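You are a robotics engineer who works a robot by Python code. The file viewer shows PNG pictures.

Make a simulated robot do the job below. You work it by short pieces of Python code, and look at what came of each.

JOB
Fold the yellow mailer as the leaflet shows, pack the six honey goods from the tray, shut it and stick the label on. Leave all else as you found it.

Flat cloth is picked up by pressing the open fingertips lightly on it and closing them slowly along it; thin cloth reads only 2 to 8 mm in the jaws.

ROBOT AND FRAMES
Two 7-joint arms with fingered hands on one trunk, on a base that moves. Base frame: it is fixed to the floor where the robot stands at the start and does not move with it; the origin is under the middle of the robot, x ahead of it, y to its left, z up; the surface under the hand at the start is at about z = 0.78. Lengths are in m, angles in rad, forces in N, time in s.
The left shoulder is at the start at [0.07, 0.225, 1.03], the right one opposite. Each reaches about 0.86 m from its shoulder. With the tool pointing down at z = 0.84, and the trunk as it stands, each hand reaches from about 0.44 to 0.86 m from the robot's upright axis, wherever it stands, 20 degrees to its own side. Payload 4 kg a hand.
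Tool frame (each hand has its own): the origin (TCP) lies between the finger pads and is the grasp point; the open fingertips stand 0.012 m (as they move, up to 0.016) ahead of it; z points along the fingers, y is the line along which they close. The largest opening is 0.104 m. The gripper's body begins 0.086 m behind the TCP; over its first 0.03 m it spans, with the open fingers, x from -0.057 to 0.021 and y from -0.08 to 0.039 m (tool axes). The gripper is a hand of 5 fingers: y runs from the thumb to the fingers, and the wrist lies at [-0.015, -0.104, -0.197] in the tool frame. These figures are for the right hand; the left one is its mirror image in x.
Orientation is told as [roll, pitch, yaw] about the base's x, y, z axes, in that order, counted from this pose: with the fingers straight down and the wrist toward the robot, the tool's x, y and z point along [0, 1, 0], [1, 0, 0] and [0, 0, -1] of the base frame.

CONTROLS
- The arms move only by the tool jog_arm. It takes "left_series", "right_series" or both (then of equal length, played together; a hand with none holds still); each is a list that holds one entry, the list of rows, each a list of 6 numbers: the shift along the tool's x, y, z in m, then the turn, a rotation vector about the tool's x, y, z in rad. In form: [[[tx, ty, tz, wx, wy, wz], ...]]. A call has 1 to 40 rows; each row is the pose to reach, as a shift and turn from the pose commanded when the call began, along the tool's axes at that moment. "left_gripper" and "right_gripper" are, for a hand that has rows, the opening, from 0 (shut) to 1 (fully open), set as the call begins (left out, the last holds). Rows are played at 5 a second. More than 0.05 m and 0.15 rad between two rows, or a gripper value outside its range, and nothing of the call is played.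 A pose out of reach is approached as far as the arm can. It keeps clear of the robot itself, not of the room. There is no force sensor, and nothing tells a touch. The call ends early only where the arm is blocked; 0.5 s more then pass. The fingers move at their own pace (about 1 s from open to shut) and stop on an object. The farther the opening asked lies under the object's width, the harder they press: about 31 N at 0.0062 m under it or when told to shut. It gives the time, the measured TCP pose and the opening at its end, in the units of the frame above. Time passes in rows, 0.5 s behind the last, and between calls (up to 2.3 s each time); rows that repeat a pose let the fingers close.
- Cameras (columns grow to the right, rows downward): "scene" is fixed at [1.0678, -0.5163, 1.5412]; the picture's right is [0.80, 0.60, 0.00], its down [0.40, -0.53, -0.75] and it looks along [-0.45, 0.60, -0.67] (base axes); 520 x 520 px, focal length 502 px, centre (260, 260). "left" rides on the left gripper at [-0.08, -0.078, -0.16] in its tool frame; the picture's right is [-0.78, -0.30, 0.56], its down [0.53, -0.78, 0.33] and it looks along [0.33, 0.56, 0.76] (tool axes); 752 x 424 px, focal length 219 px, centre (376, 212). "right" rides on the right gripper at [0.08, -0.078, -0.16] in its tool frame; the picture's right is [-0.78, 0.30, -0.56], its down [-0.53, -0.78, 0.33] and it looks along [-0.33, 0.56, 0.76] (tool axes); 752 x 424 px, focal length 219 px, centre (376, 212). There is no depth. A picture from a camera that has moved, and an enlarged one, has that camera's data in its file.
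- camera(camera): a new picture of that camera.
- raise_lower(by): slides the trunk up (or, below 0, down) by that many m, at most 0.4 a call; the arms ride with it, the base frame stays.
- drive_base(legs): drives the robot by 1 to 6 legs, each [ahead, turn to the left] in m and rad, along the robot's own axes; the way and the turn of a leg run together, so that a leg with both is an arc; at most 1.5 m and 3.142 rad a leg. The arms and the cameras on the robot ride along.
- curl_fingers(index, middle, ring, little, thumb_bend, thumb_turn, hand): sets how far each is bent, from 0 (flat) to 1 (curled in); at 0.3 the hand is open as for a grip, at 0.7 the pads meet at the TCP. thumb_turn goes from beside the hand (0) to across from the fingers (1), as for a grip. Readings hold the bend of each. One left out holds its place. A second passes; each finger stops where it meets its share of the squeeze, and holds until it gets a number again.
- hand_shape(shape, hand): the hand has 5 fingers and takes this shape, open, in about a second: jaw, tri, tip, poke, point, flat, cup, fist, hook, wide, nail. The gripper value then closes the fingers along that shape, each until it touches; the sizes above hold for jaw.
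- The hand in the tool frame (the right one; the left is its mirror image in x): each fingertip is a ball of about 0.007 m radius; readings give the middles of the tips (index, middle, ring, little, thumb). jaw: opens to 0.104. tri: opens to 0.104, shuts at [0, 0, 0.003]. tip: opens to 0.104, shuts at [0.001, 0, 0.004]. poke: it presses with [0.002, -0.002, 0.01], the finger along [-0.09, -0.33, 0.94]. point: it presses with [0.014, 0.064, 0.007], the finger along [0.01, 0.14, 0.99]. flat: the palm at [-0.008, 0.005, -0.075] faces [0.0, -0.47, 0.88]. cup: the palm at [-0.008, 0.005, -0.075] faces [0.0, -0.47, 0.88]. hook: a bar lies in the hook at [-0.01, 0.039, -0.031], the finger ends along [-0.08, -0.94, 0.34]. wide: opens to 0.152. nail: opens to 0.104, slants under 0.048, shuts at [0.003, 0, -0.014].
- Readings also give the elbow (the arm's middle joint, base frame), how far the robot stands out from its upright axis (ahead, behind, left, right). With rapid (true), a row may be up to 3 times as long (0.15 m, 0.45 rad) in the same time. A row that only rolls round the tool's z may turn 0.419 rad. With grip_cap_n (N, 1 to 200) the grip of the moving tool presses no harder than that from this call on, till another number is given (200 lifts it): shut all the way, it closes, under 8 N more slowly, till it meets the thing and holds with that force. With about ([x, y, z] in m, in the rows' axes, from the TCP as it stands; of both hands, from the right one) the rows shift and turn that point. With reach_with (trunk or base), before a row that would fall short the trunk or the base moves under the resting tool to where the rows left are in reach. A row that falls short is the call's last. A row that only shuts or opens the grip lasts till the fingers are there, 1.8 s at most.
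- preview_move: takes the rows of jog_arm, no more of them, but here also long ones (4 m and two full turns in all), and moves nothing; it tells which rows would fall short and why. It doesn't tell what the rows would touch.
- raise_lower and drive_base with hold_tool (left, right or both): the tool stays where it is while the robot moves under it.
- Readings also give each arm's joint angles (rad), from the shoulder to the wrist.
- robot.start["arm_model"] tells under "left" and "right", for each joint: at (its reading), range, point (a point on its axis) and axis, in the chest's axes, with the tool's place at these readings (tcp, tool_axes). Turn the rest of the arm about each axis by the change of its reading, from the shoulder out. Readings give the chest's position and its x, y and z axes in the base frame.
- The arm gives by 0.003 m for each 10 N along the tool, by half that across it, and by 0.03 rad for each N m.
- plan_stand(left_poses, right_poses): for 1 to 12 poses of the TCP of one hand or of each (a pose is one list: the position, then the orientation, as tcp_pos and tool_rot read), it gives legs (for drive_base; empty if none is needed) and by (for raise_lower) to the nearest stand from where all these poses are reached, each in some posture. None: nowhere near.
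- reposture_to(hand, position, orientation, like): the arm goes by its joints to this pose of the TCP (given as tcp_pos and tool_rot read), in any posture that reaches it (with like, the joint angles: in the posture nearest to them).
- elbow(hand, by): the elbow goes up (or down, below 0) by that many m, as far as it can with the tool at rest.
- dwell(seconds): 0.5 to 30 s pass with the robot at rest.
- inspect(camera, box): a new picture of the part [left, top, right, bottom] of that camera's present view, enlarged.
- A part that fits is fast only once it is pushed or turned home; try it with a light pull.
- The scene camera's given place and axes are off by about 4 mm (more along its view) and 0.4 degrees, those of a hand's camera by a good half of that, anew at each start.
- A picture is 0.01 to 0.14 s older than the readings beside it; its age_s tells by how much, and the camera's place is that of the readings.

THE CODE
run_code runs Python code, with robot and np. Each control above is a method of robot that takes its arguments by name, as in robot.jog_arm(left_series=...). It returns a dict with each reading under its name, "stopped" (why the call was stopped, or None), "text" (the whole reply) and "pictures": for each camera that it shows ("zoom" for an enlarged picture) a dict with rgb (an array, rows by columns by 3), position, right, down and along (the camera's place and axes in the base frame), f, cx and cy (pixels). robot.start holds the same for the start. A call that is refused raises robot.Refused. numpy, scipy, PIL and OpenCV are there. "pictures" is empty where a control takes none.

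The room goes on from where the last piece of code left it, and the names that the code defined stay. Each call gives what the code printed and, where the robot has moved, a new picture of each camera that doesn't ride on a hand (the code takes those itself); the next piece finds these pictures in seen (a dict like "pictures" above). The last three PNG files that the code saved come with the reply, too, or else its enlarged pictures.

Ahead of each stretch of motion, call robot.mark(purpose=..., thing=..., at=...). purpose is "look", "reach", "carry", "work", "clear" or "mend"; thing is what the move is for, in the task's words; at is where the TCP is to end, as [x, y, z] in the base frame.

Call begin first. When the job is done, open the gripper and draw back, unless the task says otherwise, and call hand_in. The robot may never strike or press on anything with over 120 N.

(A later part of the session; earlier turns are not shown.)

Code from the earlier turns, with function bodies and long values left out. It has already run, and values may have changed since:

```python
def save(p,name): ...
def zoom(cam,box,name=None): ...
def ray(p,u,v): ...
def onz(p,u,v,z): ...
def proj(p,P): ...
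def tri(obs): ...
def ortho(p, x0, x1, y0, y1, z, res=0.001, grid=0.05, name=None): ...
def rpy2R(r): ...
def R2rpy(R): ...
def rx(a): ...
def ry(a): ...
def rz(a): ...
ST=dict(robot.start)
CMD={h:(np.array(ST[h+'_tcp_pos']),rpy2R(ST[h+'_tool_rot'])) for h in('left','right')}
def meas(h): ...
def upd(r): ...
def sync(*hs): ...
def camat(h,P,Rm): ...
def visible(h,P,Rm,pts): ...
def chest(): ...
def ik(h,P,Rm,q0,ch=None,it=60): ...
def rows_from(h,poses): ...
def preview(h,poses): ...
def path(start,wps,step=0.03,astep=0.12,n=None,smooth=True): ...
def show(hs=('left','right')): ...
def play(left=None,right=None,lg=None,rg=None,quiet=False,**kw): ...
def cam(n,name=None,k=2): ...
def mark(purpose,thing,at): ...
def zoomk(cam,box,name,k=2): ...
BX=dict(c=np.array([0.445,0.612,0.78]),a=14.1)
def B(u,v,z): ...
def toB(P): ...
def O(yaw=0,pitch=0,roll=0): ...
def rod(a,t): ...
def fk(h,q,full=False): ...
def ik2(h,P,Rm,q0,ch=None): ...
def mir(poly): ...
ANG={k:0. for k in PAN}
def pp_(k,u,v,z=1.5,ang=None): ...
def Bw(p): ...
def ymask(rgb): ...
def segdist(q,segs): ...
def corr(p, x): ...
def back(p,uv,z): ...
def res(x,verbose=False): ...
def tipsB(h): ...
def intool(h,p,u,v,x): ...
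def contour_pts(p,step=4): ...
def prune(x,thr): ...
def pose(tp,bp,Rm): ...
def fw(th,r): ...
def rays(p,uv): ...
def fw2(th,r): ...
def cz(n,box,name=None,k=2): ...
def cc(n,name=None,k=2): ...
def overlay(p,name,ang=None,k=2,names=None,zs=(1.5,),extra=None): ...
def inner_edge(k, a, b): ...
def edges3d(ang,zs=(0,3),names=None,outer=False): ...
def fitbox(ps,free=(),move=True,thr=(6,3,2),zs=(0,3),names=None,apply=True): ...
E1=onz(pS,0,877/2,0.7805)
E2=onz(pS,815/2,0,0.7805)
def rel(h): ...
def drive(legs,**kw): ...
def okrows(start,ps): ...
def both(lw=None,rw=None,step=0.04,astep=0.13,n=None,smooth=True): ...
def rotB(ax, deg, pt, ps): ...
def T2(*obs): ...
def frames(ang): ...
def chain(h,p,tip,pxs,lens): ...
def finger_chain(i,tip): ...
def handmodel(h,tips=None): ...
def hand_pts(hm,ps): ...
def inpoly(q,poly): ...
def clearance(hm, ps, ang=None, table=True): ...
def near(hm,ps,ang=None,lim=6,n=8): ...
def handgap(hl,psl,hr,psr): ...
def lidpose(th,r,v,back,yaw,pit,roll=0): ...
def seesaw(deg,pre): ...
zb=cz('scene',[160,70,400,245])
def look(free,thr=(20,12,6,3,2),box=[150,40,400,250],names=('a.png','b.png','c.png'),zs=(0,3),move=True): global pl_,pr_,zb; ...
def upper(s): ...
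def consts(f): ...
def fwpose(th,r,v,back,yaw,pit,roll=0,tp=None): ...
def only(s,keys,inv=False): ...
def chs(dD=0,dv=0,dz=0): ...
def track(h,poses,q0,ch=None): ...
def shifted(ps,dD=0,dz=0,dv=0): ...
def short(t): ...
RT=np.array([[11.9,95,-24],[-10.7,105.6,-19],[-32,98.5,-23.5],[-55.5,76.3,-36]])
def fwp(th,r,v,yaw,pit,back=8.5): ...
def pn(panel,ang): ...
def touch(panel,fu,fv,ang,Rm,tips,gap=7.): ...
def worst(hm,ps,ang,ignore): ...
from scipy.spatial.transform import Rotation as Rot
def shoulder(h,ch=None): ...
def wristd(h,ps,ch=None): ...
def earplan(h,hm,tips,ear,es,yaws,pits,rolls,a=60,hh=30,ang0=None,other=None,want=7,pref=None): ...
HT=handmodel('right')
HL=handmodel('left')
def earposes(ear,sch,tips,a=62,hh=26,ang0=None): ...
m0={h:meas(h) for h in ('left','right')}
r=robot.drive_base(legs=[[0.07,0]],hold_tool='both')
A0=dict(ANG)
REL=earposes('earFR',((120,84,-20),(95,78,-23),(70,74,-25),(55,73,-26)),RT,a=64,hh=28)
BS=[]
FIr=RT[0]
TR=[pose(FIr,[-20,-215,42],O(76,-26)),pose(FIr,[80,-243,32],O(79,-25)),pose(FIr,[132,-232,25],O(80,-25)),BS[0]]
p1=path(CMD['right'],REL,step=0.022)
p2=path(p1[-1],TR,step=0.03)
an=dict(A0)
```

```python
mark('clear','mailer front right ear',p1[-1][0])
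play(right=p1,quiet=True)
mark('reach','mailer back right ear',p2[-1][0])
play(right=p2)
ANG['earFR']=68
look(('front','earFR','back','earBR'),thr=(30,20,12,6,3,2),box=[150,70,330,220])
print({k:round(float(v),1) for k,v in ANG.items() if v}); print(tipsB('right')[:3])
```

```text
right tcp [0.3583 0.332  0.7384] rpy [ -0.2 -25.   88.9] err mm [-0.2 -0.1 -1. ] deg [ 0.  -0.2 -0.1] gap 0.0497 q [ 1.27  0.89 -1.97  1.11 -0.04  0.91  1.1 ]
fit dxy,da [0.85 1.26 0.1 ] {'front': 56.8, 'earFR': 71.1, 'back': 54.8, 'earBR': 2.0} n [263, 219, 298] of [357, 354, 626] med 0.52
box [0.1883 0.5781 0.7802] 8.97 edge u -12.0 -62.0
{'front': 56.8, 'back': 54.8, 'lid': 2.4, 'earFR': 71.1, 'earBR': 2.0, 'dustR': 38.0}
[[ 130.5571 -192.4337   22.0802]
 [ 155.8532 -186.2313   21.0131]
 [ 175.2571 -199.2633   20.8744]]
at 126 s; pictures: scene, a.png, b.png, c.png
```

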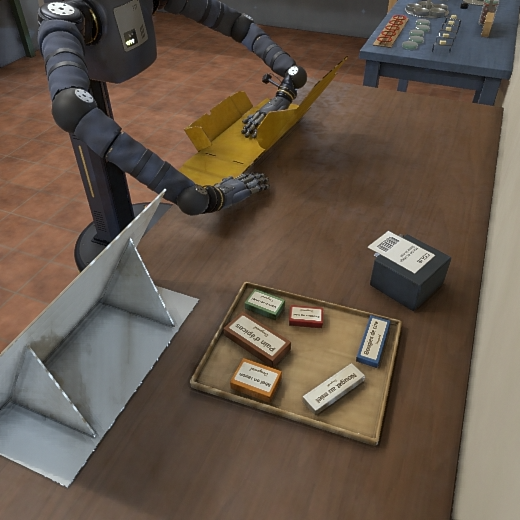

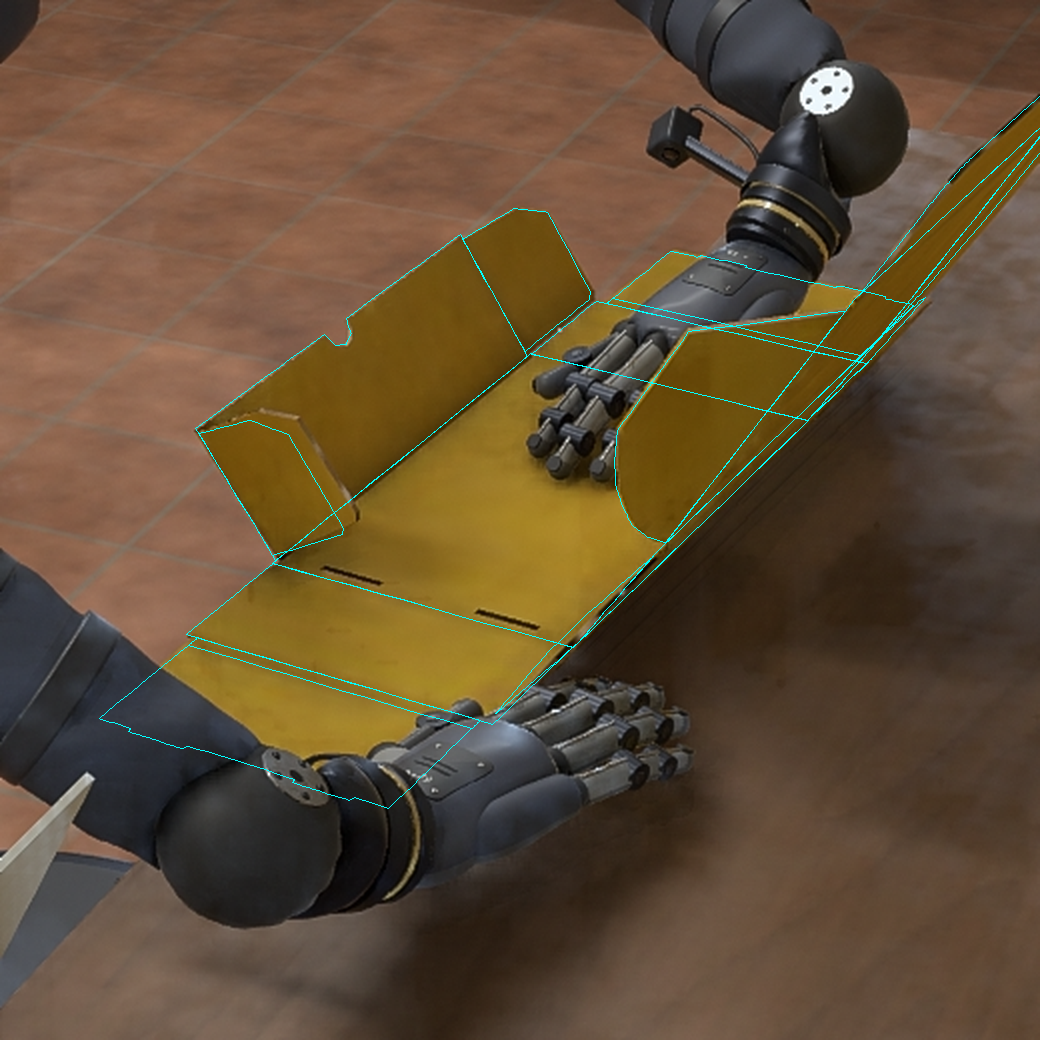

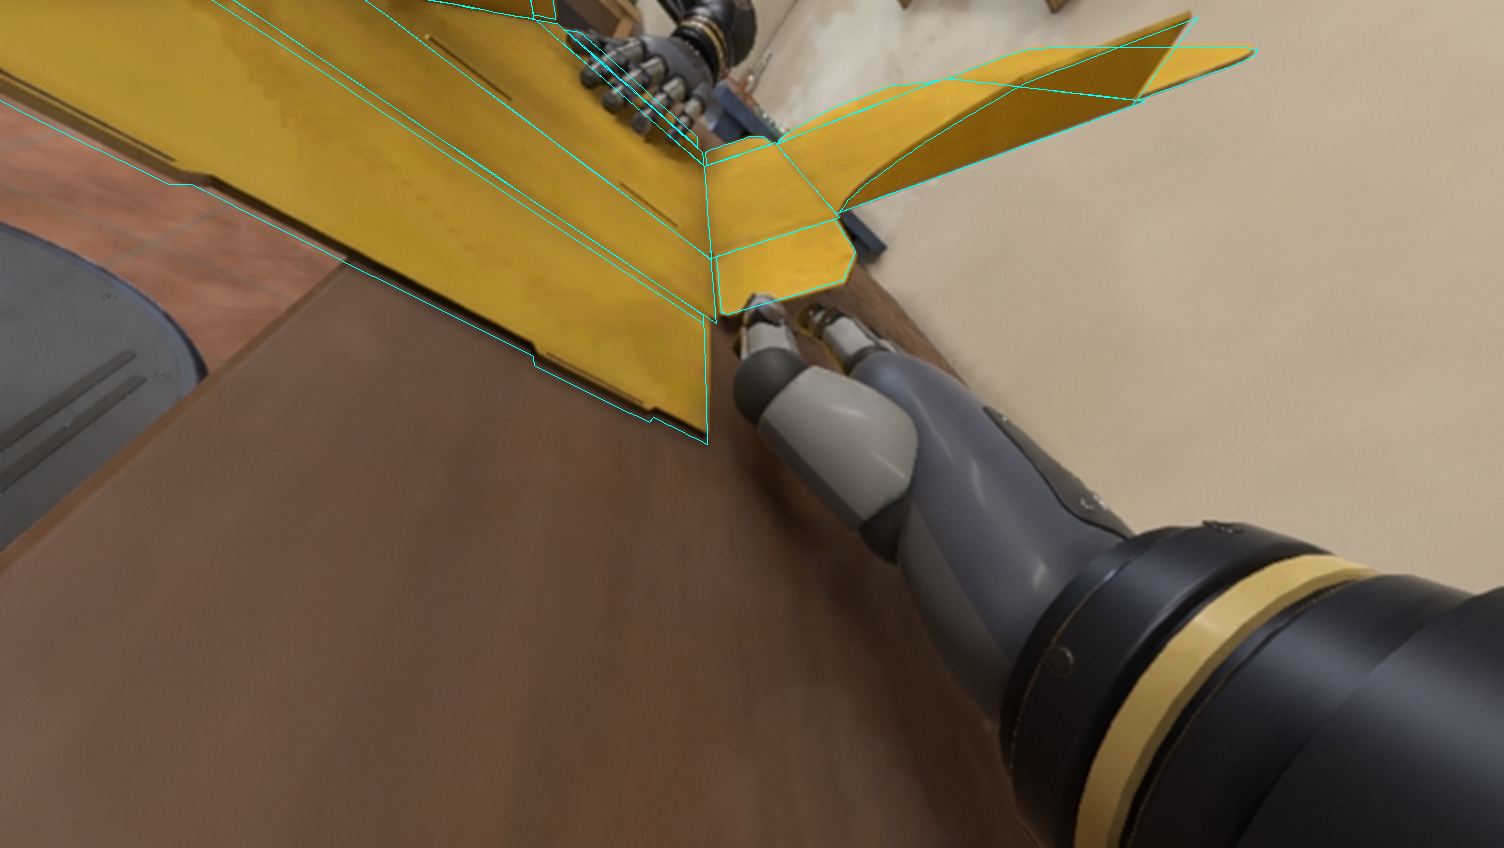

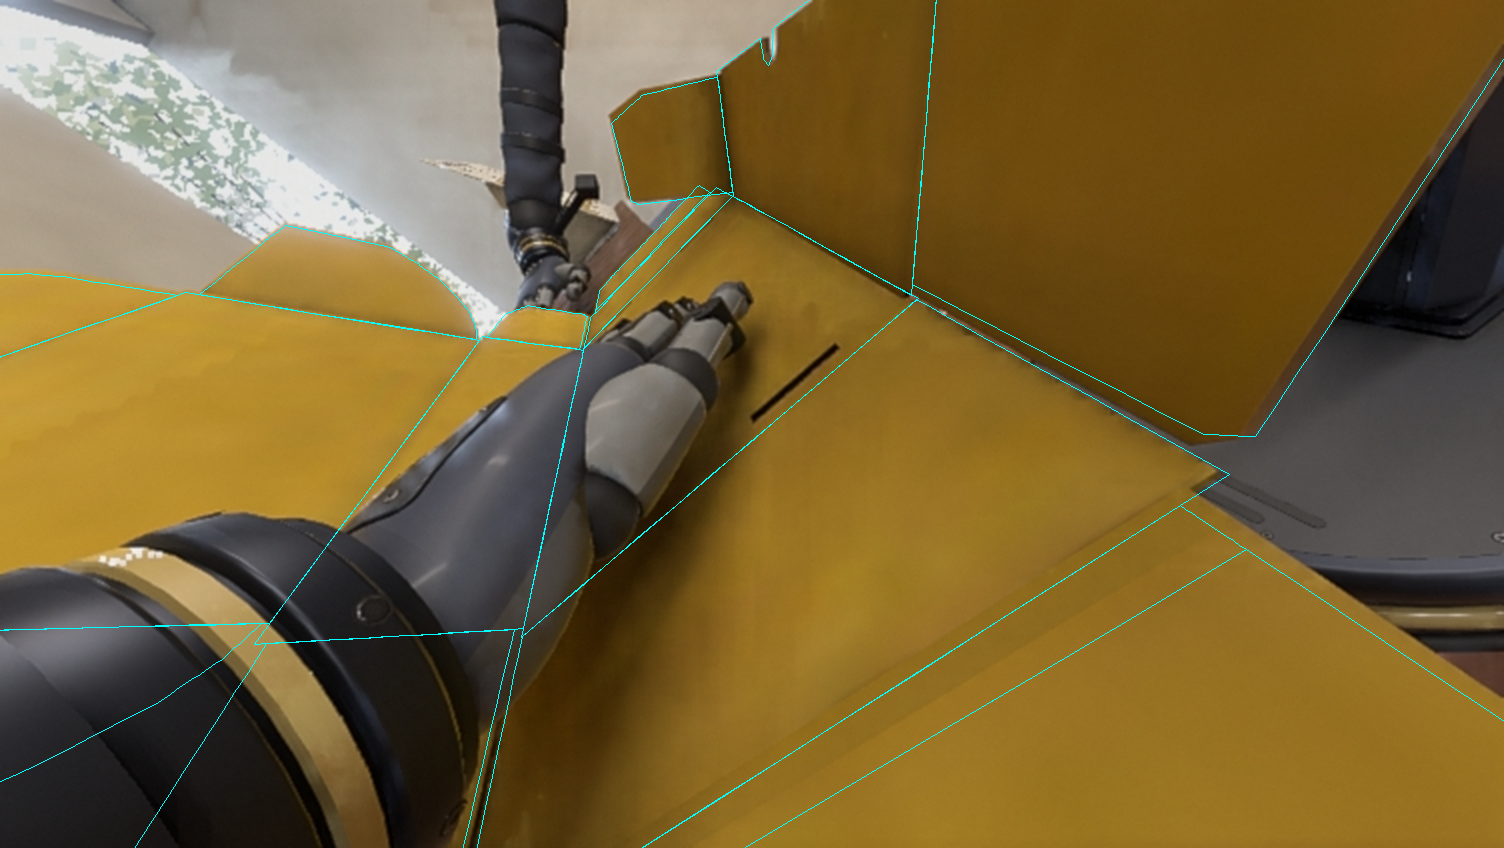

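```python
ANG['earFR']=82
look(('front','earFR'),thr=(8,5,3,2),box=[155,110,245,200],names=('a.png',))
print({k:round(float(v),1) for k,v in ANG.items() if v})
```

```text
fit dxy,da [-0.31  0.06  0.04] {'front': 57.6, 'earFR': 71.3} n [153, 221, 272] of [281, 352, 573] med 0.49
box [0.188  0.5781 0.7802] 9.0 edge u -11.0 -62.0
{'front': 57.6, 'back': 54.8, 'lid': 2.4, 'earFR': 71.3, 'earBR': 2.0, 'dustR': 38.0}
at 126 s; pictures: a.png
```

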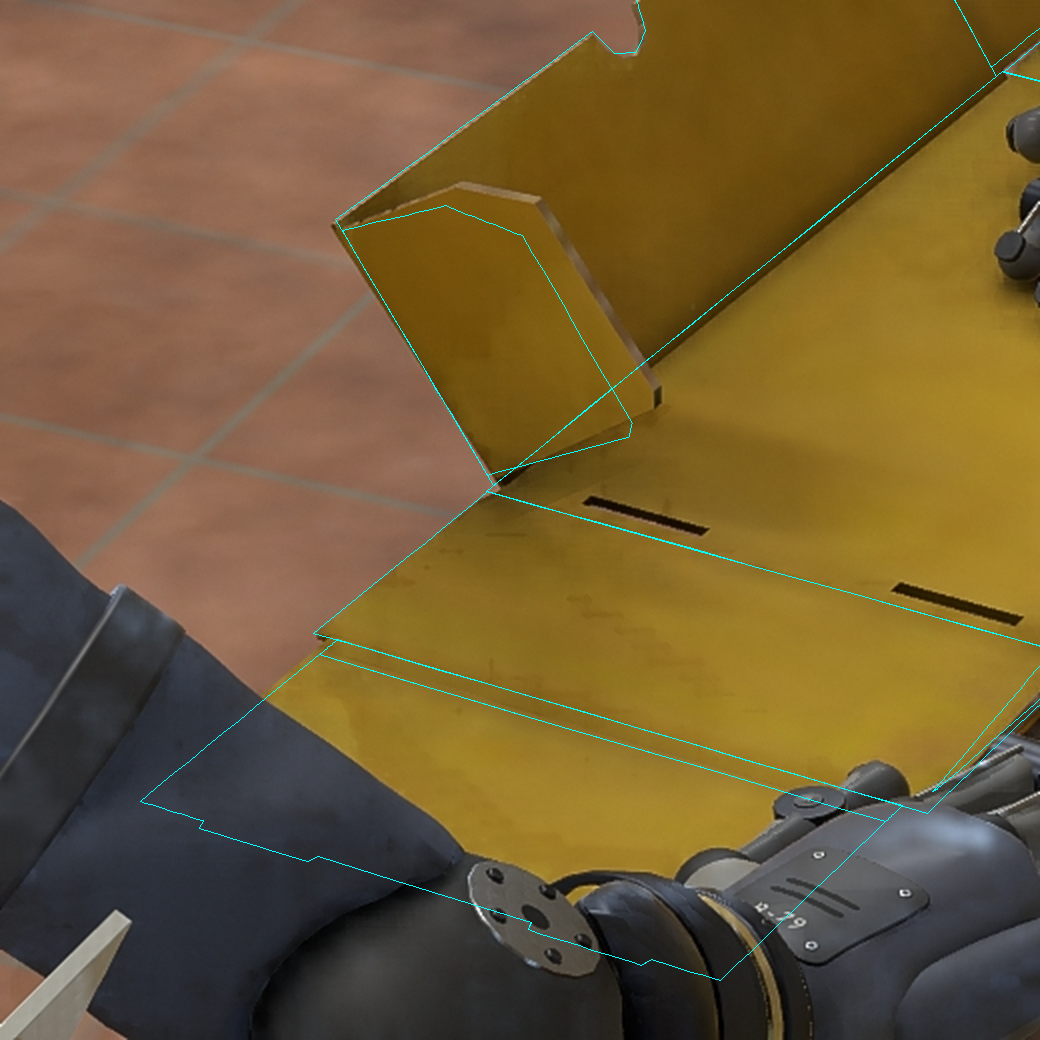

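```python
from scipy.optimize import least_squares
def fitpts(obs,free,apply=True):
    # obs: (picture, panel, fu, fv, px, py) with px,py in the 2x file
    def res(x):
        an=dict(ANG); an.update(zip(free,x)); o=[]
        for p,k,fu,fv,px,py in obs:
            q=proj(p,Bw(pp_(k,fu,fv,1.5,an))); o+=[q[0]*2-px,q[1]*2-py]
        return np.array(o)
    s=least_squares(res,[ANG[k] for k in free]); print(dict(zip(free,np.round(s.x,1))),np.round(s.fun,1))
    if apply: ANG.update(zip(free,s.x))
fitpts([(zb,'earFR',-157.9,-185.6,460,185),(zb,'earFR',-145.1,-212.2,540,200),(zb,'earFR',-93.8,-212.2,658,387)],('earFR',))
```

```text
{'earFR': np.float64(78.9)} [ 6.8  6.6 14.4 14.1  4.8 14.5]
at 126 s; pictures: none, as the robot has not moved
```

```python
A0=dict(ANG); A0['earBR']=0
BS=[];SC=((8,80,-25,12,40),(32,80,-24,9,38),(60,78,-22,7,34),(90,72,-20,7,28),(116,63,-16,7,21),(141,52,-10,7,14))
for e,y,p,gap,hh in SC:
    an=dict(A0); an['earBR']=e
    ps=touch('earBR',87.8+hh,-(130.8+63),an,O(y,p,0),RT,gap=gap)[0]; BS.append(ps)
    print(e,round(wristd('right',ps)),near(HT,ps,an,lim=12,n=5),handgap(HL,meas('left'),HT,ps))
ep=path(CMD['right'],BS,step=0.02,astep=0.1)
print(len(ep),short(preview('right',ep)))
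```

```text
8 548 indexM-earBR:-5o indexD-earBR:-4o indexP-earBR:9i (220, 'ringD', 'indexD')
32 517 indexM-earBR:-1o indexD-earBR:-1o (208, 'ringD', 'indexD')
60 474 indexD-earBR:-1o indexM-earBR:4o middleD-earBR:4o middleM-earBR:11o (185, 'ringD', 'indexD')
90 405 middleD-earBR:-1o indexD-earBR:4o (153, 'middleD', 'indexD')
116 359 thumbD-earFR:-3i middleD-earBR:-1o thumbP-earFR:3o indexD-earBR:9o ringD-earBR:12o (121, 'middleD', 'indexD')
141 327 thenar-earFR:-6o thumbP-earFR:-2i middleD-earBR:-1o ringD-earBR:8o palm-earFR:11o (92, 'ringD', 'indexD')
12 every row is in reach
at 126 s; pictures: scene
```

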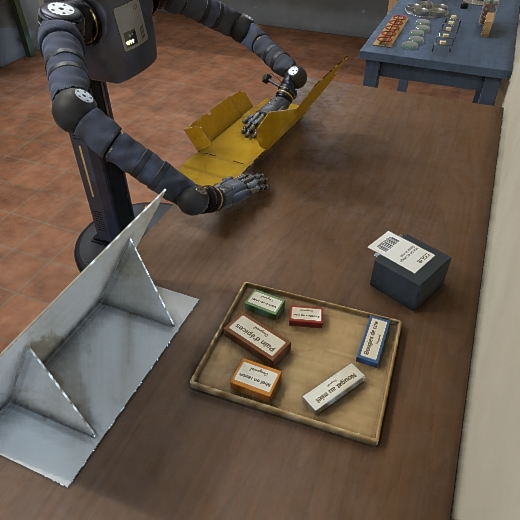

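```python
for e,hh in ((116,21),(141,14)):
  an=dict(A0); an['earBR']=e
  for y in (66,74,82):
    for p in (-20,-8,4):
        ps,i=touch('earBR',87.8+hh,-(130.8+63),an,O(y,p,0),RT)
        print(e,y,p,i,round(wristd('right',ps)),near(HT,ps,an,lim=10,n=5))
```

```text
116 66 -20 1 378 thumbD-earFR:-4o middleD-earBR:-1o thumbP-earFR:5o
116 66 -8 1 358 middleD-earBR:-1o thumbD-earFR:4i
116 66 4 1 353 middleD-earBR:-1o indexD-earBR:10o
116 74 -20 1 409 middleD-earBR:-1o thumbD-earFR:7o ringD-earBR:8o
116 74 -8 1 388 middleD-earBR:-1o ringD-earBR:8o
116 74 4 1 378 middleD-earBR:-1o ringD-earBR:7o
116 82 -20 1 440 middleD-earBR:-1o ringD-earBR:5o
116 82 -8 1 418 middleD-earBR:-1o ringD-earBR:5o
116 82 4 1 404 middleD-earBR:-1o ringD-earBR:4o
141 66 -20 1 388 thumbP-earFR:-2i middleD-earBR:-0o ringD-earBR:2o thumbD-earFR:4i thenar-earFR:6o
141 66 -8 1 369 middleD-earBR:-1o ringD-earBR:3o thumbP-earFR:9i
141 66 4 1 364 middleD-earBR:-1o ringD-earBR:2o
141 74 -20 2 402 thumbP-earFR:-7o thenar-earFR:1o ringD-earBR:1o middleD-earBR:2o thumbD-earFR:4i
141 74 -8 2 381 thumbP-earFR:-0i ringD-earBR:1o middleD-earBR:2o thenar-earFR:2o
141 74 4 2 373 ringD-earBR:1o middleD-earBR:2o
141 82 -20 2 431 thumbP-earFR:-5i thumbD-earFR:-5i ringD-earBR:1o middleD-earBR:5o littleD-earBR:8o
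141 82 -8 2 409 ringD-earBR:1o thumbP-earFR:4i thumbD-earFR:4i middleD-earBR:5o littleD-earBR:9o
141 82 4 2 397 ringD-earBR:1o middleD-earBR:5o littleD-earBR:9o
at 126 s; pictures: none, as the robot has not moved
```

```python
BS=[];SC=((8,80,-25,12,40),(32,80,-23,9,38),(60,78,-17,7,34),(90,74,-9,7,28),(116,70,-2,7,21),(141,66,3,7,14))
for e,y,p,gap,hh in SC:
    an=dict(A0); an['earBR']=e
    ps=touch('earBR',87.8+hh,-(130.8+63),an,O(y,p,0),RT,gap=gap)[0]; BS.append(ps)
    print(e,near(HT,ps,an,lim=10,n=4))
ep=path(CMD['right'],BS,step=0.02,astep=0.1)
t=preview('right',ep); print(len(ep),short(t))
if t.startswith('every'):
    mark('work','mailer back right ear',ep[-1][0])
    play(right=ep)
    ANG['earBR']=140
    look(('back','earBR','lid'),thr=(20,12,6,3,2),box=[150,70,330,220])
    print({k:round(float(v),1) for k,v in ANG.items() if v}); print(tipsB('right')[:3])
```

```text
8 indexM-earBR:-5o indexD-earBR:-4o indexP-earBR:9i
32 indexM-earBR:-1o indexD-earBR:-1o
60 indexD-earBR:-1o indexM-earBR:3o middleD-earBR:4o
90 middleD-earBR:-1o indexD-earBR:4o middleM-earBR:10o
116 middleD-earBR:-1o ringD-earBR:9o
141 middleD-earBR:-1o ringD-earBR:3o
10 every row is in reach
right tcp [0.2204 0.4015 0.8078] rpy [ 0.2  2.8 74.9] err mm [-0.7  0.4  1.5] deg [ 0.3  0.2 -0.1] gap 0.0497 q [ 0.3   0.52 -0.29  2.06 -2.18  1.58  2.73]
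fit dxy,da [ 1.92 15.52 -1.72] {'back': 68.3, 'earBR': 136.9, 'lid': -26.4} n [60, 41, 18] of [381, 541, 409] med 0.68
box [0.1899 0.5937 0.7802] 7.29 edge u -8.0 -74.0
{'front': 57.6, 'back': 68.3, 'lid': -26.4, 'earFR': 78.9, 'earBR': 136.9, 'dustR': 38.0}
[[  31.3341 -103.3171   43.7542]
 [  56.7858 -100.8685   42.6886]
 [  73.3795 -116.8062   46.8113]]
at 131 s; pictures: scene, a.png, b.png, c.png
```

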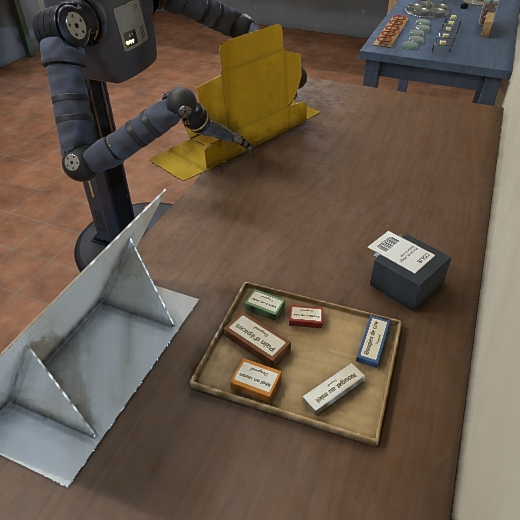

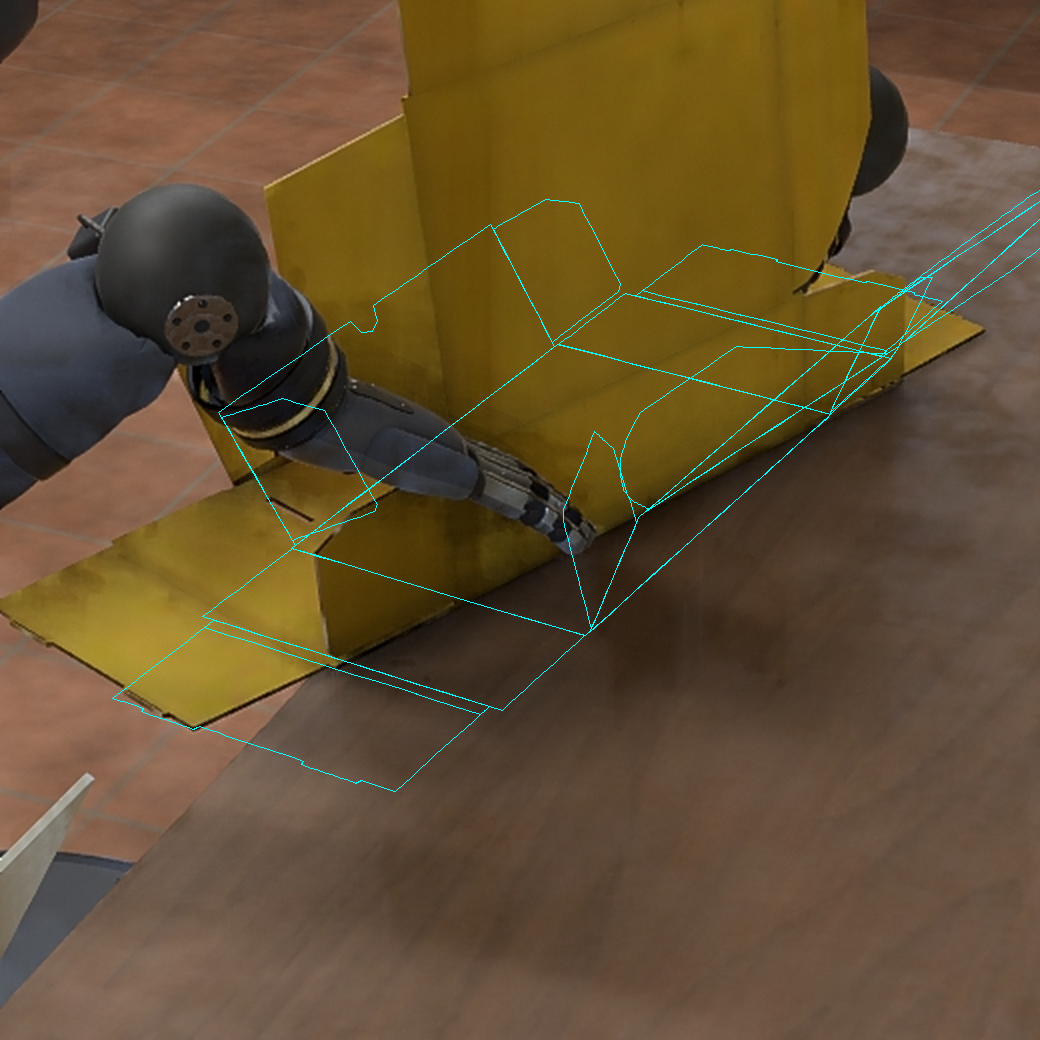

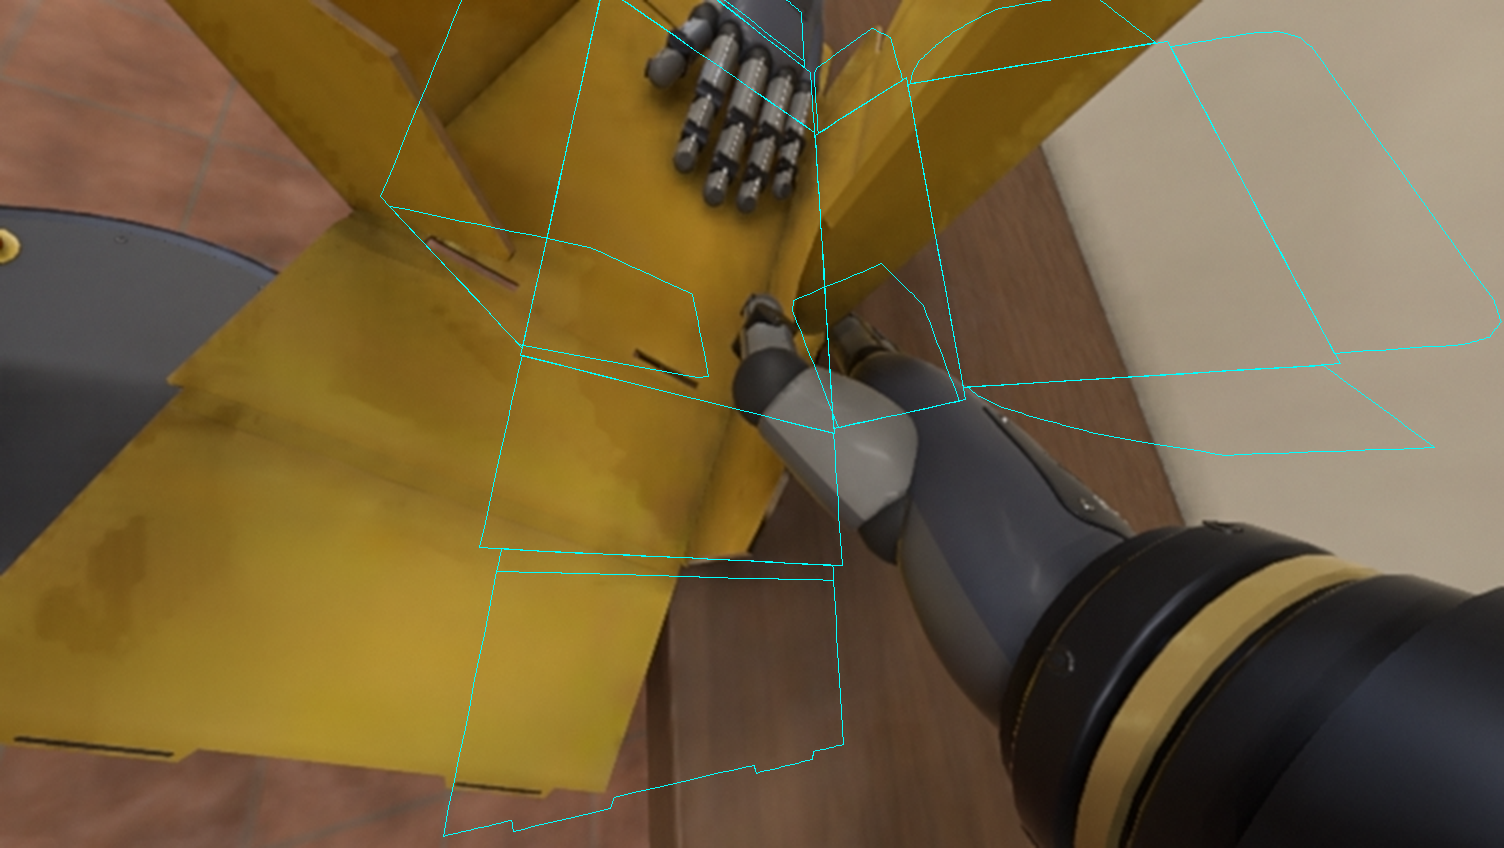

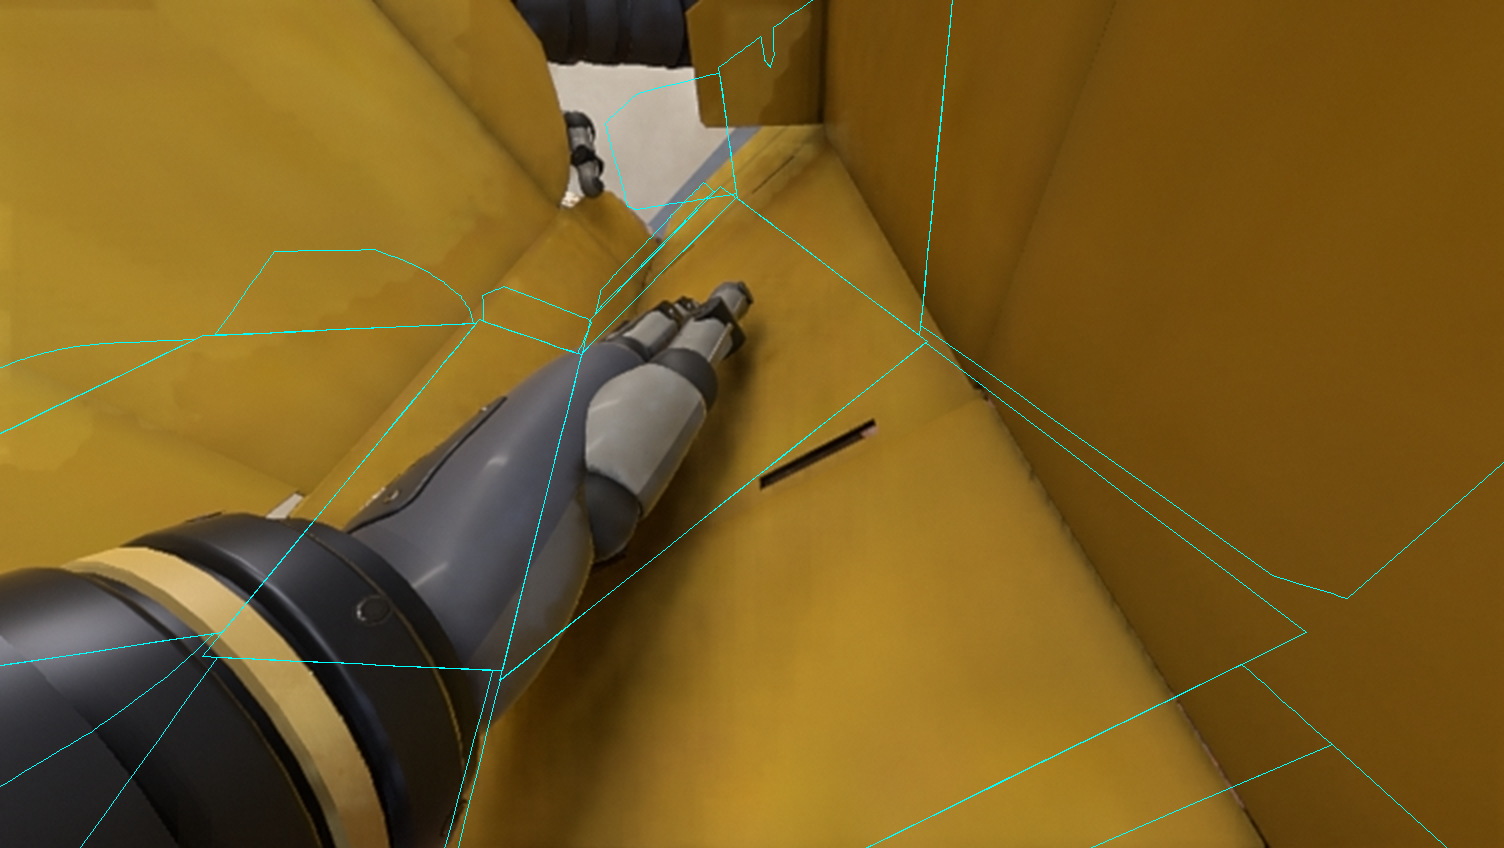

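```python
BX['c']=np.array([0.172,0.580,0.7802]); BX['a']=-10.
ANG.update(back=88,lid=3,earBR=0,earBL=0,dustR=45,front=58,earFR=79)
look(('back','lid','front','dustR'),thr=(60,40,30,20,12,6,3,2),box=[130,10,350,230])
print({k:round(float(v),1) for k,v in ANG.items() if v}); print(tipsB('right'),tipsB('left'))
```

```text
fit dxy,da [-19.24  21.67   2.28] {'back': 93.6, 'lid': 3.0, 'front': 54.5, 'dustR': 38.5} n [254, 355, 143] of [346, 547, 401] med 0.34
box [0.1528 0.6017 0.7802] -7.72 edge u 95.0 -105.0
{'front': 54.5, 'back': 93.6, 'lid': 3.0, 'earFR': 79.0, 'dustR': 38.5}
[[  94.8932  -94.6198   43.7542]
 [ 118.8428  -85.6645   42.6886]
 [ 138.9974  -96.7621   46.8113]
 [ 159.6009 -119.4543   60.7866]
 [  56.5317 -134.7324   75.7683]] [[  7.4978   2.4527   8.6207]
 [ 32.4557  -7.8552  14.1064]
 [ 50.5187   5.6022   9.9545]
 [ 71.2072  32.4932  13.9519]
 [-27.6929  43.7822  16.9743]]
at 131 s; pictures: a.png, b.png, c.png
```

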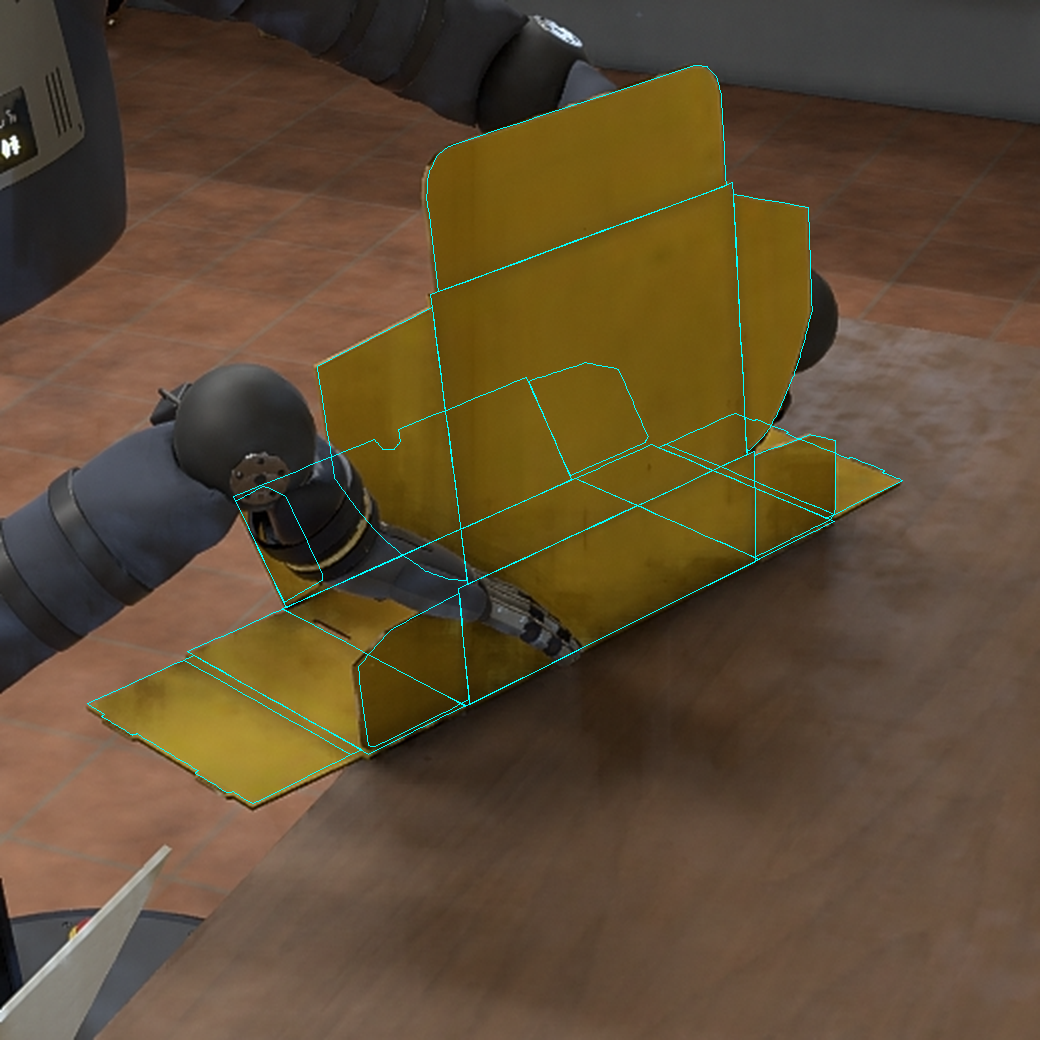

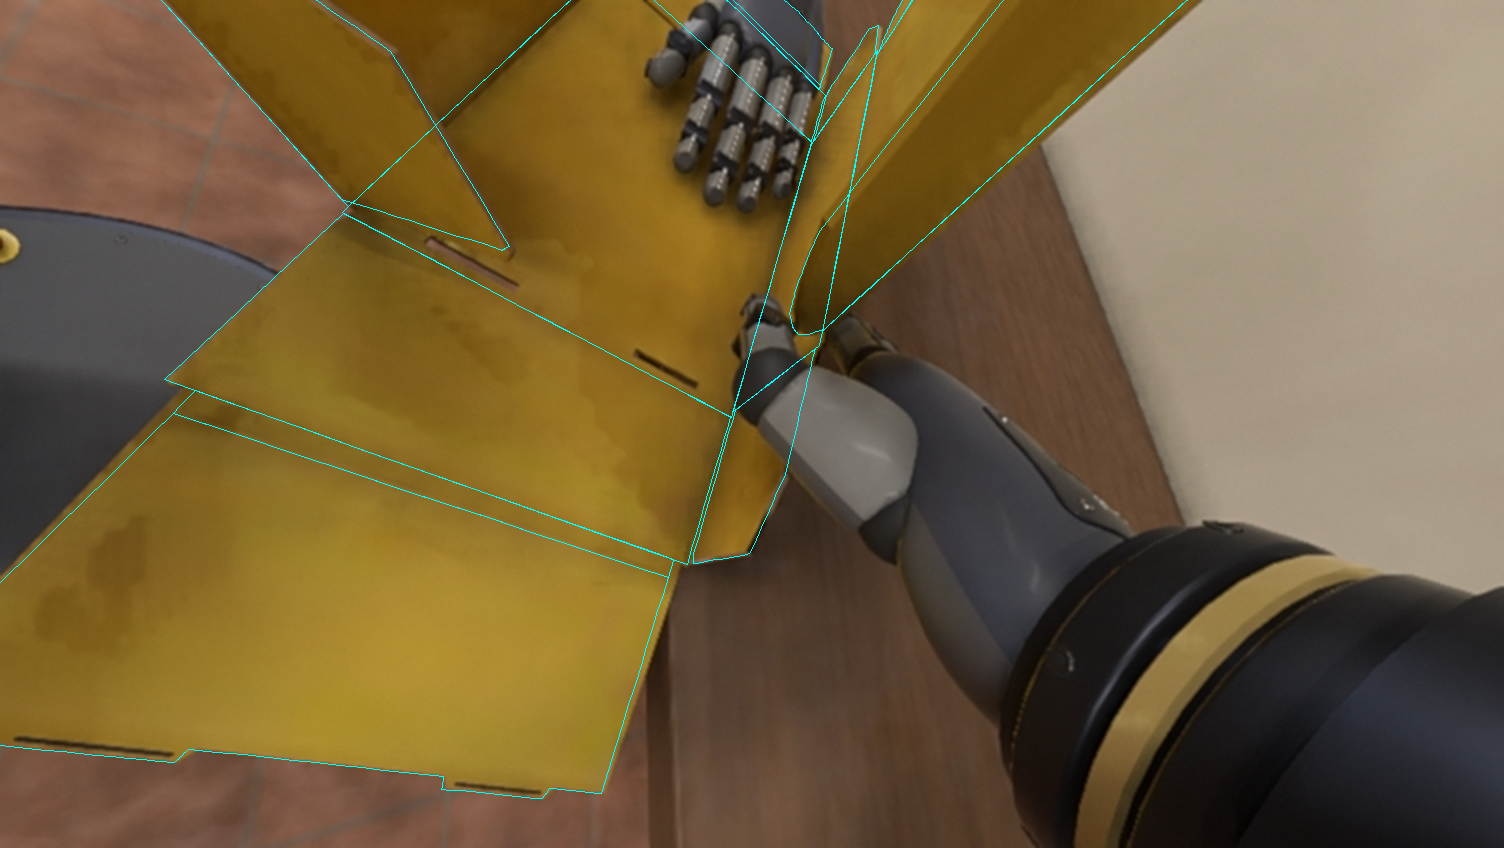

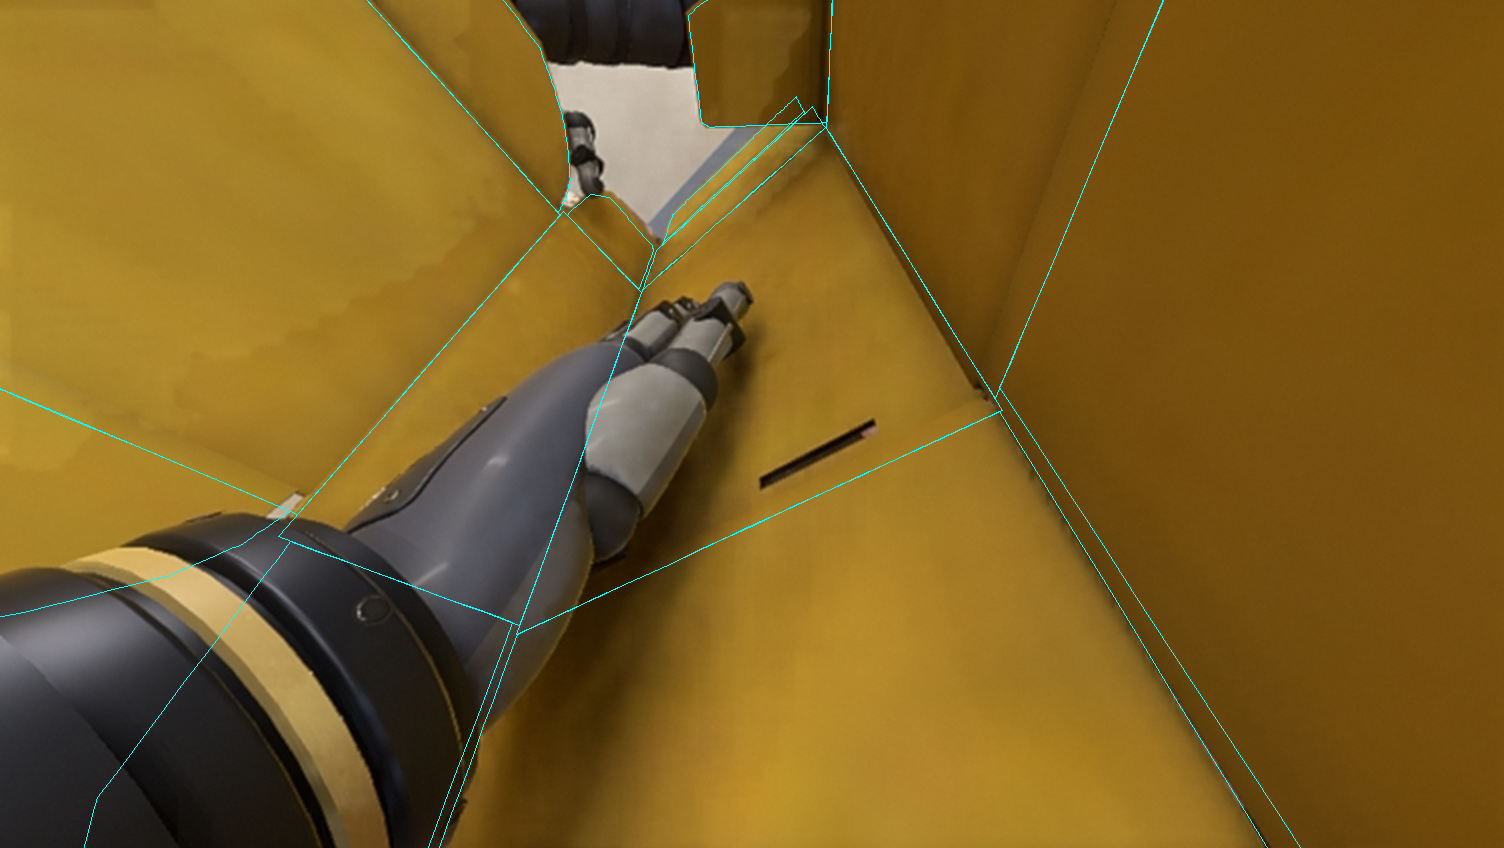

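```python
sync('right'); show()
print(toB(shoulder('right')),toB(shoulder('left')),toB(E1),toB(E2))
print(np.array(ST['left_fingertips'])*1000)
P0=CMD['right']; Rb=rz(BX['a']).T@P0[1]
i0=toB(P0[0]+P0[1]@RT[0]/1000); print(i0, near(HT,P0,ANG,lim=10,n=8))
fdir=Rb@np.array([0,0.73,0.68]); print(fdir)
for th,rot,out in ((94,0,0),(82,6,4),(70,12,10),(60,16,20),(58,17,40),(58,17,65),(58,17,90)):
    an=dict(ANG); an['back']=th
    ps=rotB([0,1,0],94-th,[87.8,0,1.5],P0)   # ride with the wall
    tip=toB(ps[0]+ps[1]@RT[0]/1000)
    Rm=rotB([0,1,0],rot,[87.8,0,1.5],P0)[1]
    fd=rz(BX['a']).T@Rm@np.array([0,0.73,0.68])
    q=pose(RT[0],tip-fd*out+[4,0,0],Rm)
    print(th,np.round(tip-fd*out),round(wristd('right',q)),near(HT,q,an,lim=8,n=6))
```

```text
left tcp [0.1739 0.6863 0.7355] rpy [  0.6 -18.4 -91. ] err mm [-0.5 -1.6  8.7] deg [-2.4 -0.6  0.1] gap 0.0 q [ 0.85  0.74 -1.19  1.38  2.09 -1.17 -1.58]
right tcp [0.2204 0.4015 0.8078] rpy [ 0.2  2.8 74.9] err mm [0. 0. 0.] deg [0. 0. 0.] gap 0.0497 q [ 0.3   0.52 -0.29  2.06 -2.18  1.58  2.73]
[-228.0293 -390.7501  351.6977] [-398.2759   25.7948  351.7706] [  95.2095 -248.2605    0.3   ] [-105.3072  244.1403    0.3   ]
[[-11.6  96.  -24.4]
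 [ 12.  110.2 -25.2]
 [ 31.5  98.2 -24.6]
 [ 55.3  76.4 -35.8]
 [-41.5  55.8 -46.9]]
[ 94.5768 -92.5004  47.0615] thumbP-dustR:-7o thumbD-dustR:-5i indexP-lid:-3o indexP-dustR:-3o indexM-lid:-2o indexM-back:-1o indexD-back:0o indexP-back:1o
[ 0.0869  0.6911 -0.7142]
94 [ 95. -93.  47.] 367 thumbP-dustR:-8i thumbD-dustR:-8i indexP-lid:2o indexP-dustR:2o indexM-lid:3o indexM-back:3o
82 [104. -95.  48.] 392 thumbP-dustR:-5i thumbD-dustR:-5i indexP-dustR:-3o indexP-lid:-3o indexM-lid:-1o indexM-back:0o
70 [113. -99.  48.] 418 indexP-lid:-7o indexM-lid:-7o indexP-dustR:-6o indexM-dustR:-5o indexM-back:-3o thumbP-dustR:-2o
60 [ 121. -106.   50.] 436 indexP-dustR:-10i indexM-dustR:-10i indexM-lid:-9i indexD-lid:-6o indexM-back:-6o indexD-back:-6o
58 [ 125. -120.   63.] 436 indexM-dustR:-9o indexD-lid:-9o indexD-dustR:-9i indexM-lid:-7i indexP-dustR:-7o indexD-back:-6o
58 [ 128. -137.   80.] 432 indexM-dustR:-4o indexD-dustR:-4o indexP-dustR:-1o indexD-lid:4i
58 [ 131. -155.   98.] 429 indexM-dustR:2o indexD-dustR:2o indexP-dustR:6o
at 131 s; pictures: none, as the robot has not moved
```

```python
def shiftB(ps,d): return (ps[0]+B(*d)-B(0,0,0),ps[1])
W1=[]
for th,off,dv in ((85,2,-2),(72,4,-6),(58,6,-12)):
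    ps=shiftB(rotB([0,1,0],94-th,[87.8,0,1.5],P0),[off,dv,0]); W1.append(ps)
    an=dict(ANG); an['back']=th
    print(th,np.round(toB(ps[0]+ps[1]@RT[0]/1000)),round(wristd('right',ps)),near(HT,ps,an,lim=8,n=6))
an=dict(ANG); an['back']=60
for y,p,ro in ((85,-20,0),(95,-20,0),(95,-15,15),(100,-15,10),(105,-15,0),(90,-15,20)):
    ps,i=touch('earBR',87.8+20,-(130.8+64),an,O(y,p,ro),RT,gap=11)
    print(y,p,ro,i,np.round(toB(ps[0]+ps[1]@RT[i]/1000)),round(wristd('right',ps)),near(HT,ps,an,lim=8,n=6))
print(np.round(np.degrees(Rot.from_matrix(O(90,0,0).T@W1[-1][1]).as_rotvec())), [np.round(np.degrees(Rot.from_matrix(O(90,0,ro).T@W1[-1][1]).magnitude())) for ro in (-30,30)])
```

```text
85 [104. -95.  45.] 398 thumbP-dustR:-7i thumbD-dustR:-7i indexP-dustR:-0o indexP-lid:-0o indexM-lid:1o indexM-back:1o
72 [115. -99.  41.] 449 thumbP-dustR:-6o thumbD-dustR:-6o indexP-lid:3o indexM-lid:3o indexP-dustR:3o indexM-back:3o
58 [ 126. -105.   34.] 503 thumbD-dustR:-2o thumbP-dustR:-2o littleD-table:-0i ringD-table:1i indexP-lid:4o indexM-lid:4o
85 -20 0 0 [ 109. -195.   13.] 424 indexM-earBR:-8o indexD-earBR:-5o middleD-table:5i ringD-table:6i indexP-earBR:6i indexD-table:7i
95 -20 0 0 [ 109. -195.   13.] 459 indexM-earBR:-5o indexD-earBR:-4o middleD-table:5i indexP-earBR:6o ringD-table:6i indexD-table:7i
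95 -15 15 0 [ 109. -195.   13.] 489 ringD-table:-5i littleD-table:-5i middleD-table:-2i indexM-earBR:-1o indexD-earBR:-0o indexP-earBR:5o
100 -15 10 0 [ 109. -195.   13.] 491 indexM-earBR:-2o ringD-table:-2i indexD-earBR:-1o middleD-table:-0i littleD-table:1i indexP-earBR:4o
105 -15 0 0 [ 109. -195.   13.] 480 indexM-earBR:-4o indexD-earBR:-3o indexP-earBR:3o middleD-table:3i ringD-table:6i indexD-table:7i
90 -15 20 0 [ 109. -195.   13.] 487 ringD-table:-7i littleD-table:-7i middleD-table:-4i indexM-earBR:-0o indexD-earBR:1o littleM-table:3i
[ 5. 36.  6.] [np.float64(67.0), np.float64(10.0)]
at 131 s; pictures: none, as the robot has not moved
```

```python
an=dict(ANG); an['back']=60
W1=[shiftB(rotB([0,1,0],94-th,[87.8,0,1.5],P0),d) for th,d in ((85,[2,-2,0]),(73,[4,-6,1]),(61,[9,-14,3]))]
W2=[pose(RT[0],[138,-150,30],O(94,-5,24)),pose(RT[0],[134,-185,20],O(96,-14,10)),pose(RT[0],[120,-195,14],O(96,-21,2))]
p1=path(CMD['right'],W1,step=0.012,astep=0.1); p2=path(p1[-1],W2,step=0.02,astep=0.1)
for p in p1[-1:]+p2: print(np.round(toB(p[0]+p[1]@RT[0]/1000)),round(wristd('right',p)),near(HT,p,an,lim=8,n=6))
BS=[];SC=((15,95,-21,13,17,64),(35,92,-21,10,17,66),(60,86,-18,7,16,66),(90,78,-10,7,16,63),(116,72,-2,7,15,60),(140,66,3,7,14,58))
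for e,y,p,gap,hh,w in SC:
    a2=dict(ANG); a2.update(earBR=e,back=w,front=57)
    ps,i=touch('earBR',87.8+hh,-(130.8+61),a2,O(y,p,0),RT,gap=gap); BS.append(ps)
    print(e,i,np.round(toB(ps[0]+ps[1]@RT[i]/1000)),round(wristd('right',ps)),near(HT,ps,a2,lim=10,n=4),handgap(HL,meas('left'),HT,ps))
p3=path(p2[-1],BS,step=0.02,astep=0.1)
print(len(p1),len(p2),len(p3),short(preview('right',p1+p2+p3)))
```

```text
[ 127. -107.   39.] 493 thumbD-dustR:-2o thumbP-dustR:-1o indexP-dustR:5o indexM-dustR:5o indexP-lid:5o indexM-lid:5o
[ 134. -121.   36.] 502 thumbD-earBR:6i littleD-table:6i ringD-table:6i
[ 139. -135.   33.] 510 thumbD-earBR:-1i thumbP-earBR:5o littleD-table:5i ringD-table:6i
[ 138. -149.   30.] 514 thumbD-earBR:-1i ringD-table:5i littleD-table:5i thumbP-earBR:8o
[ 138. -163.   27.] 507 thumbD-earBR:-2o ringD-table:5i littleD-table:6i
[ 137. -176.   24.] 500 ringD-table:6i littleD-table:8i
[ 134. -185.   20.] 495 ringD-table:6i middleD-table:7i
[ 130. -190.   17.] 488 ringD-table:6i middleD-table:6i
[ 120. -195.   14.] 479 indexM-earBR:5o middleD-table:5i ringD-table:6i indexD-earBR:6o
15 0 [  94. -193.   18.] 446 indexM-earBR:3o indexD-earBR:3o middleD-table:10i (178, 'middleD', 'middleD')
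35 0 [  71. -187.   27.] 411 indexD-earBR:2o indexM-earBR:4o (166, 'middleD', 'middleD')
60 0 [  50. -169.   36.] 359 indexD-earBR:-1o middleD-earBR:2o indexM-earBR:5o middleM-earBR:10o (145, 'middleD', 'middleD')
90 1 [  41. -139.   43.] 281 middleD-earBR:-1o indexD-earBR:5o (122, 'middleD', 'middleD')
116 1 [  45. -112.   44.] 261 middleD-earBR:-1o thumbD-earFR:3o ringD-earBR:8o (96, 'middleD', 'middleD')
140 1 [ 56. -89.  38.] 269 middleD-earBR:-1o ringD-earBR:2o (74, 'middleD', 'indexD')
6 8 11 every row is in reach
at 131 s; pictures: scene
```

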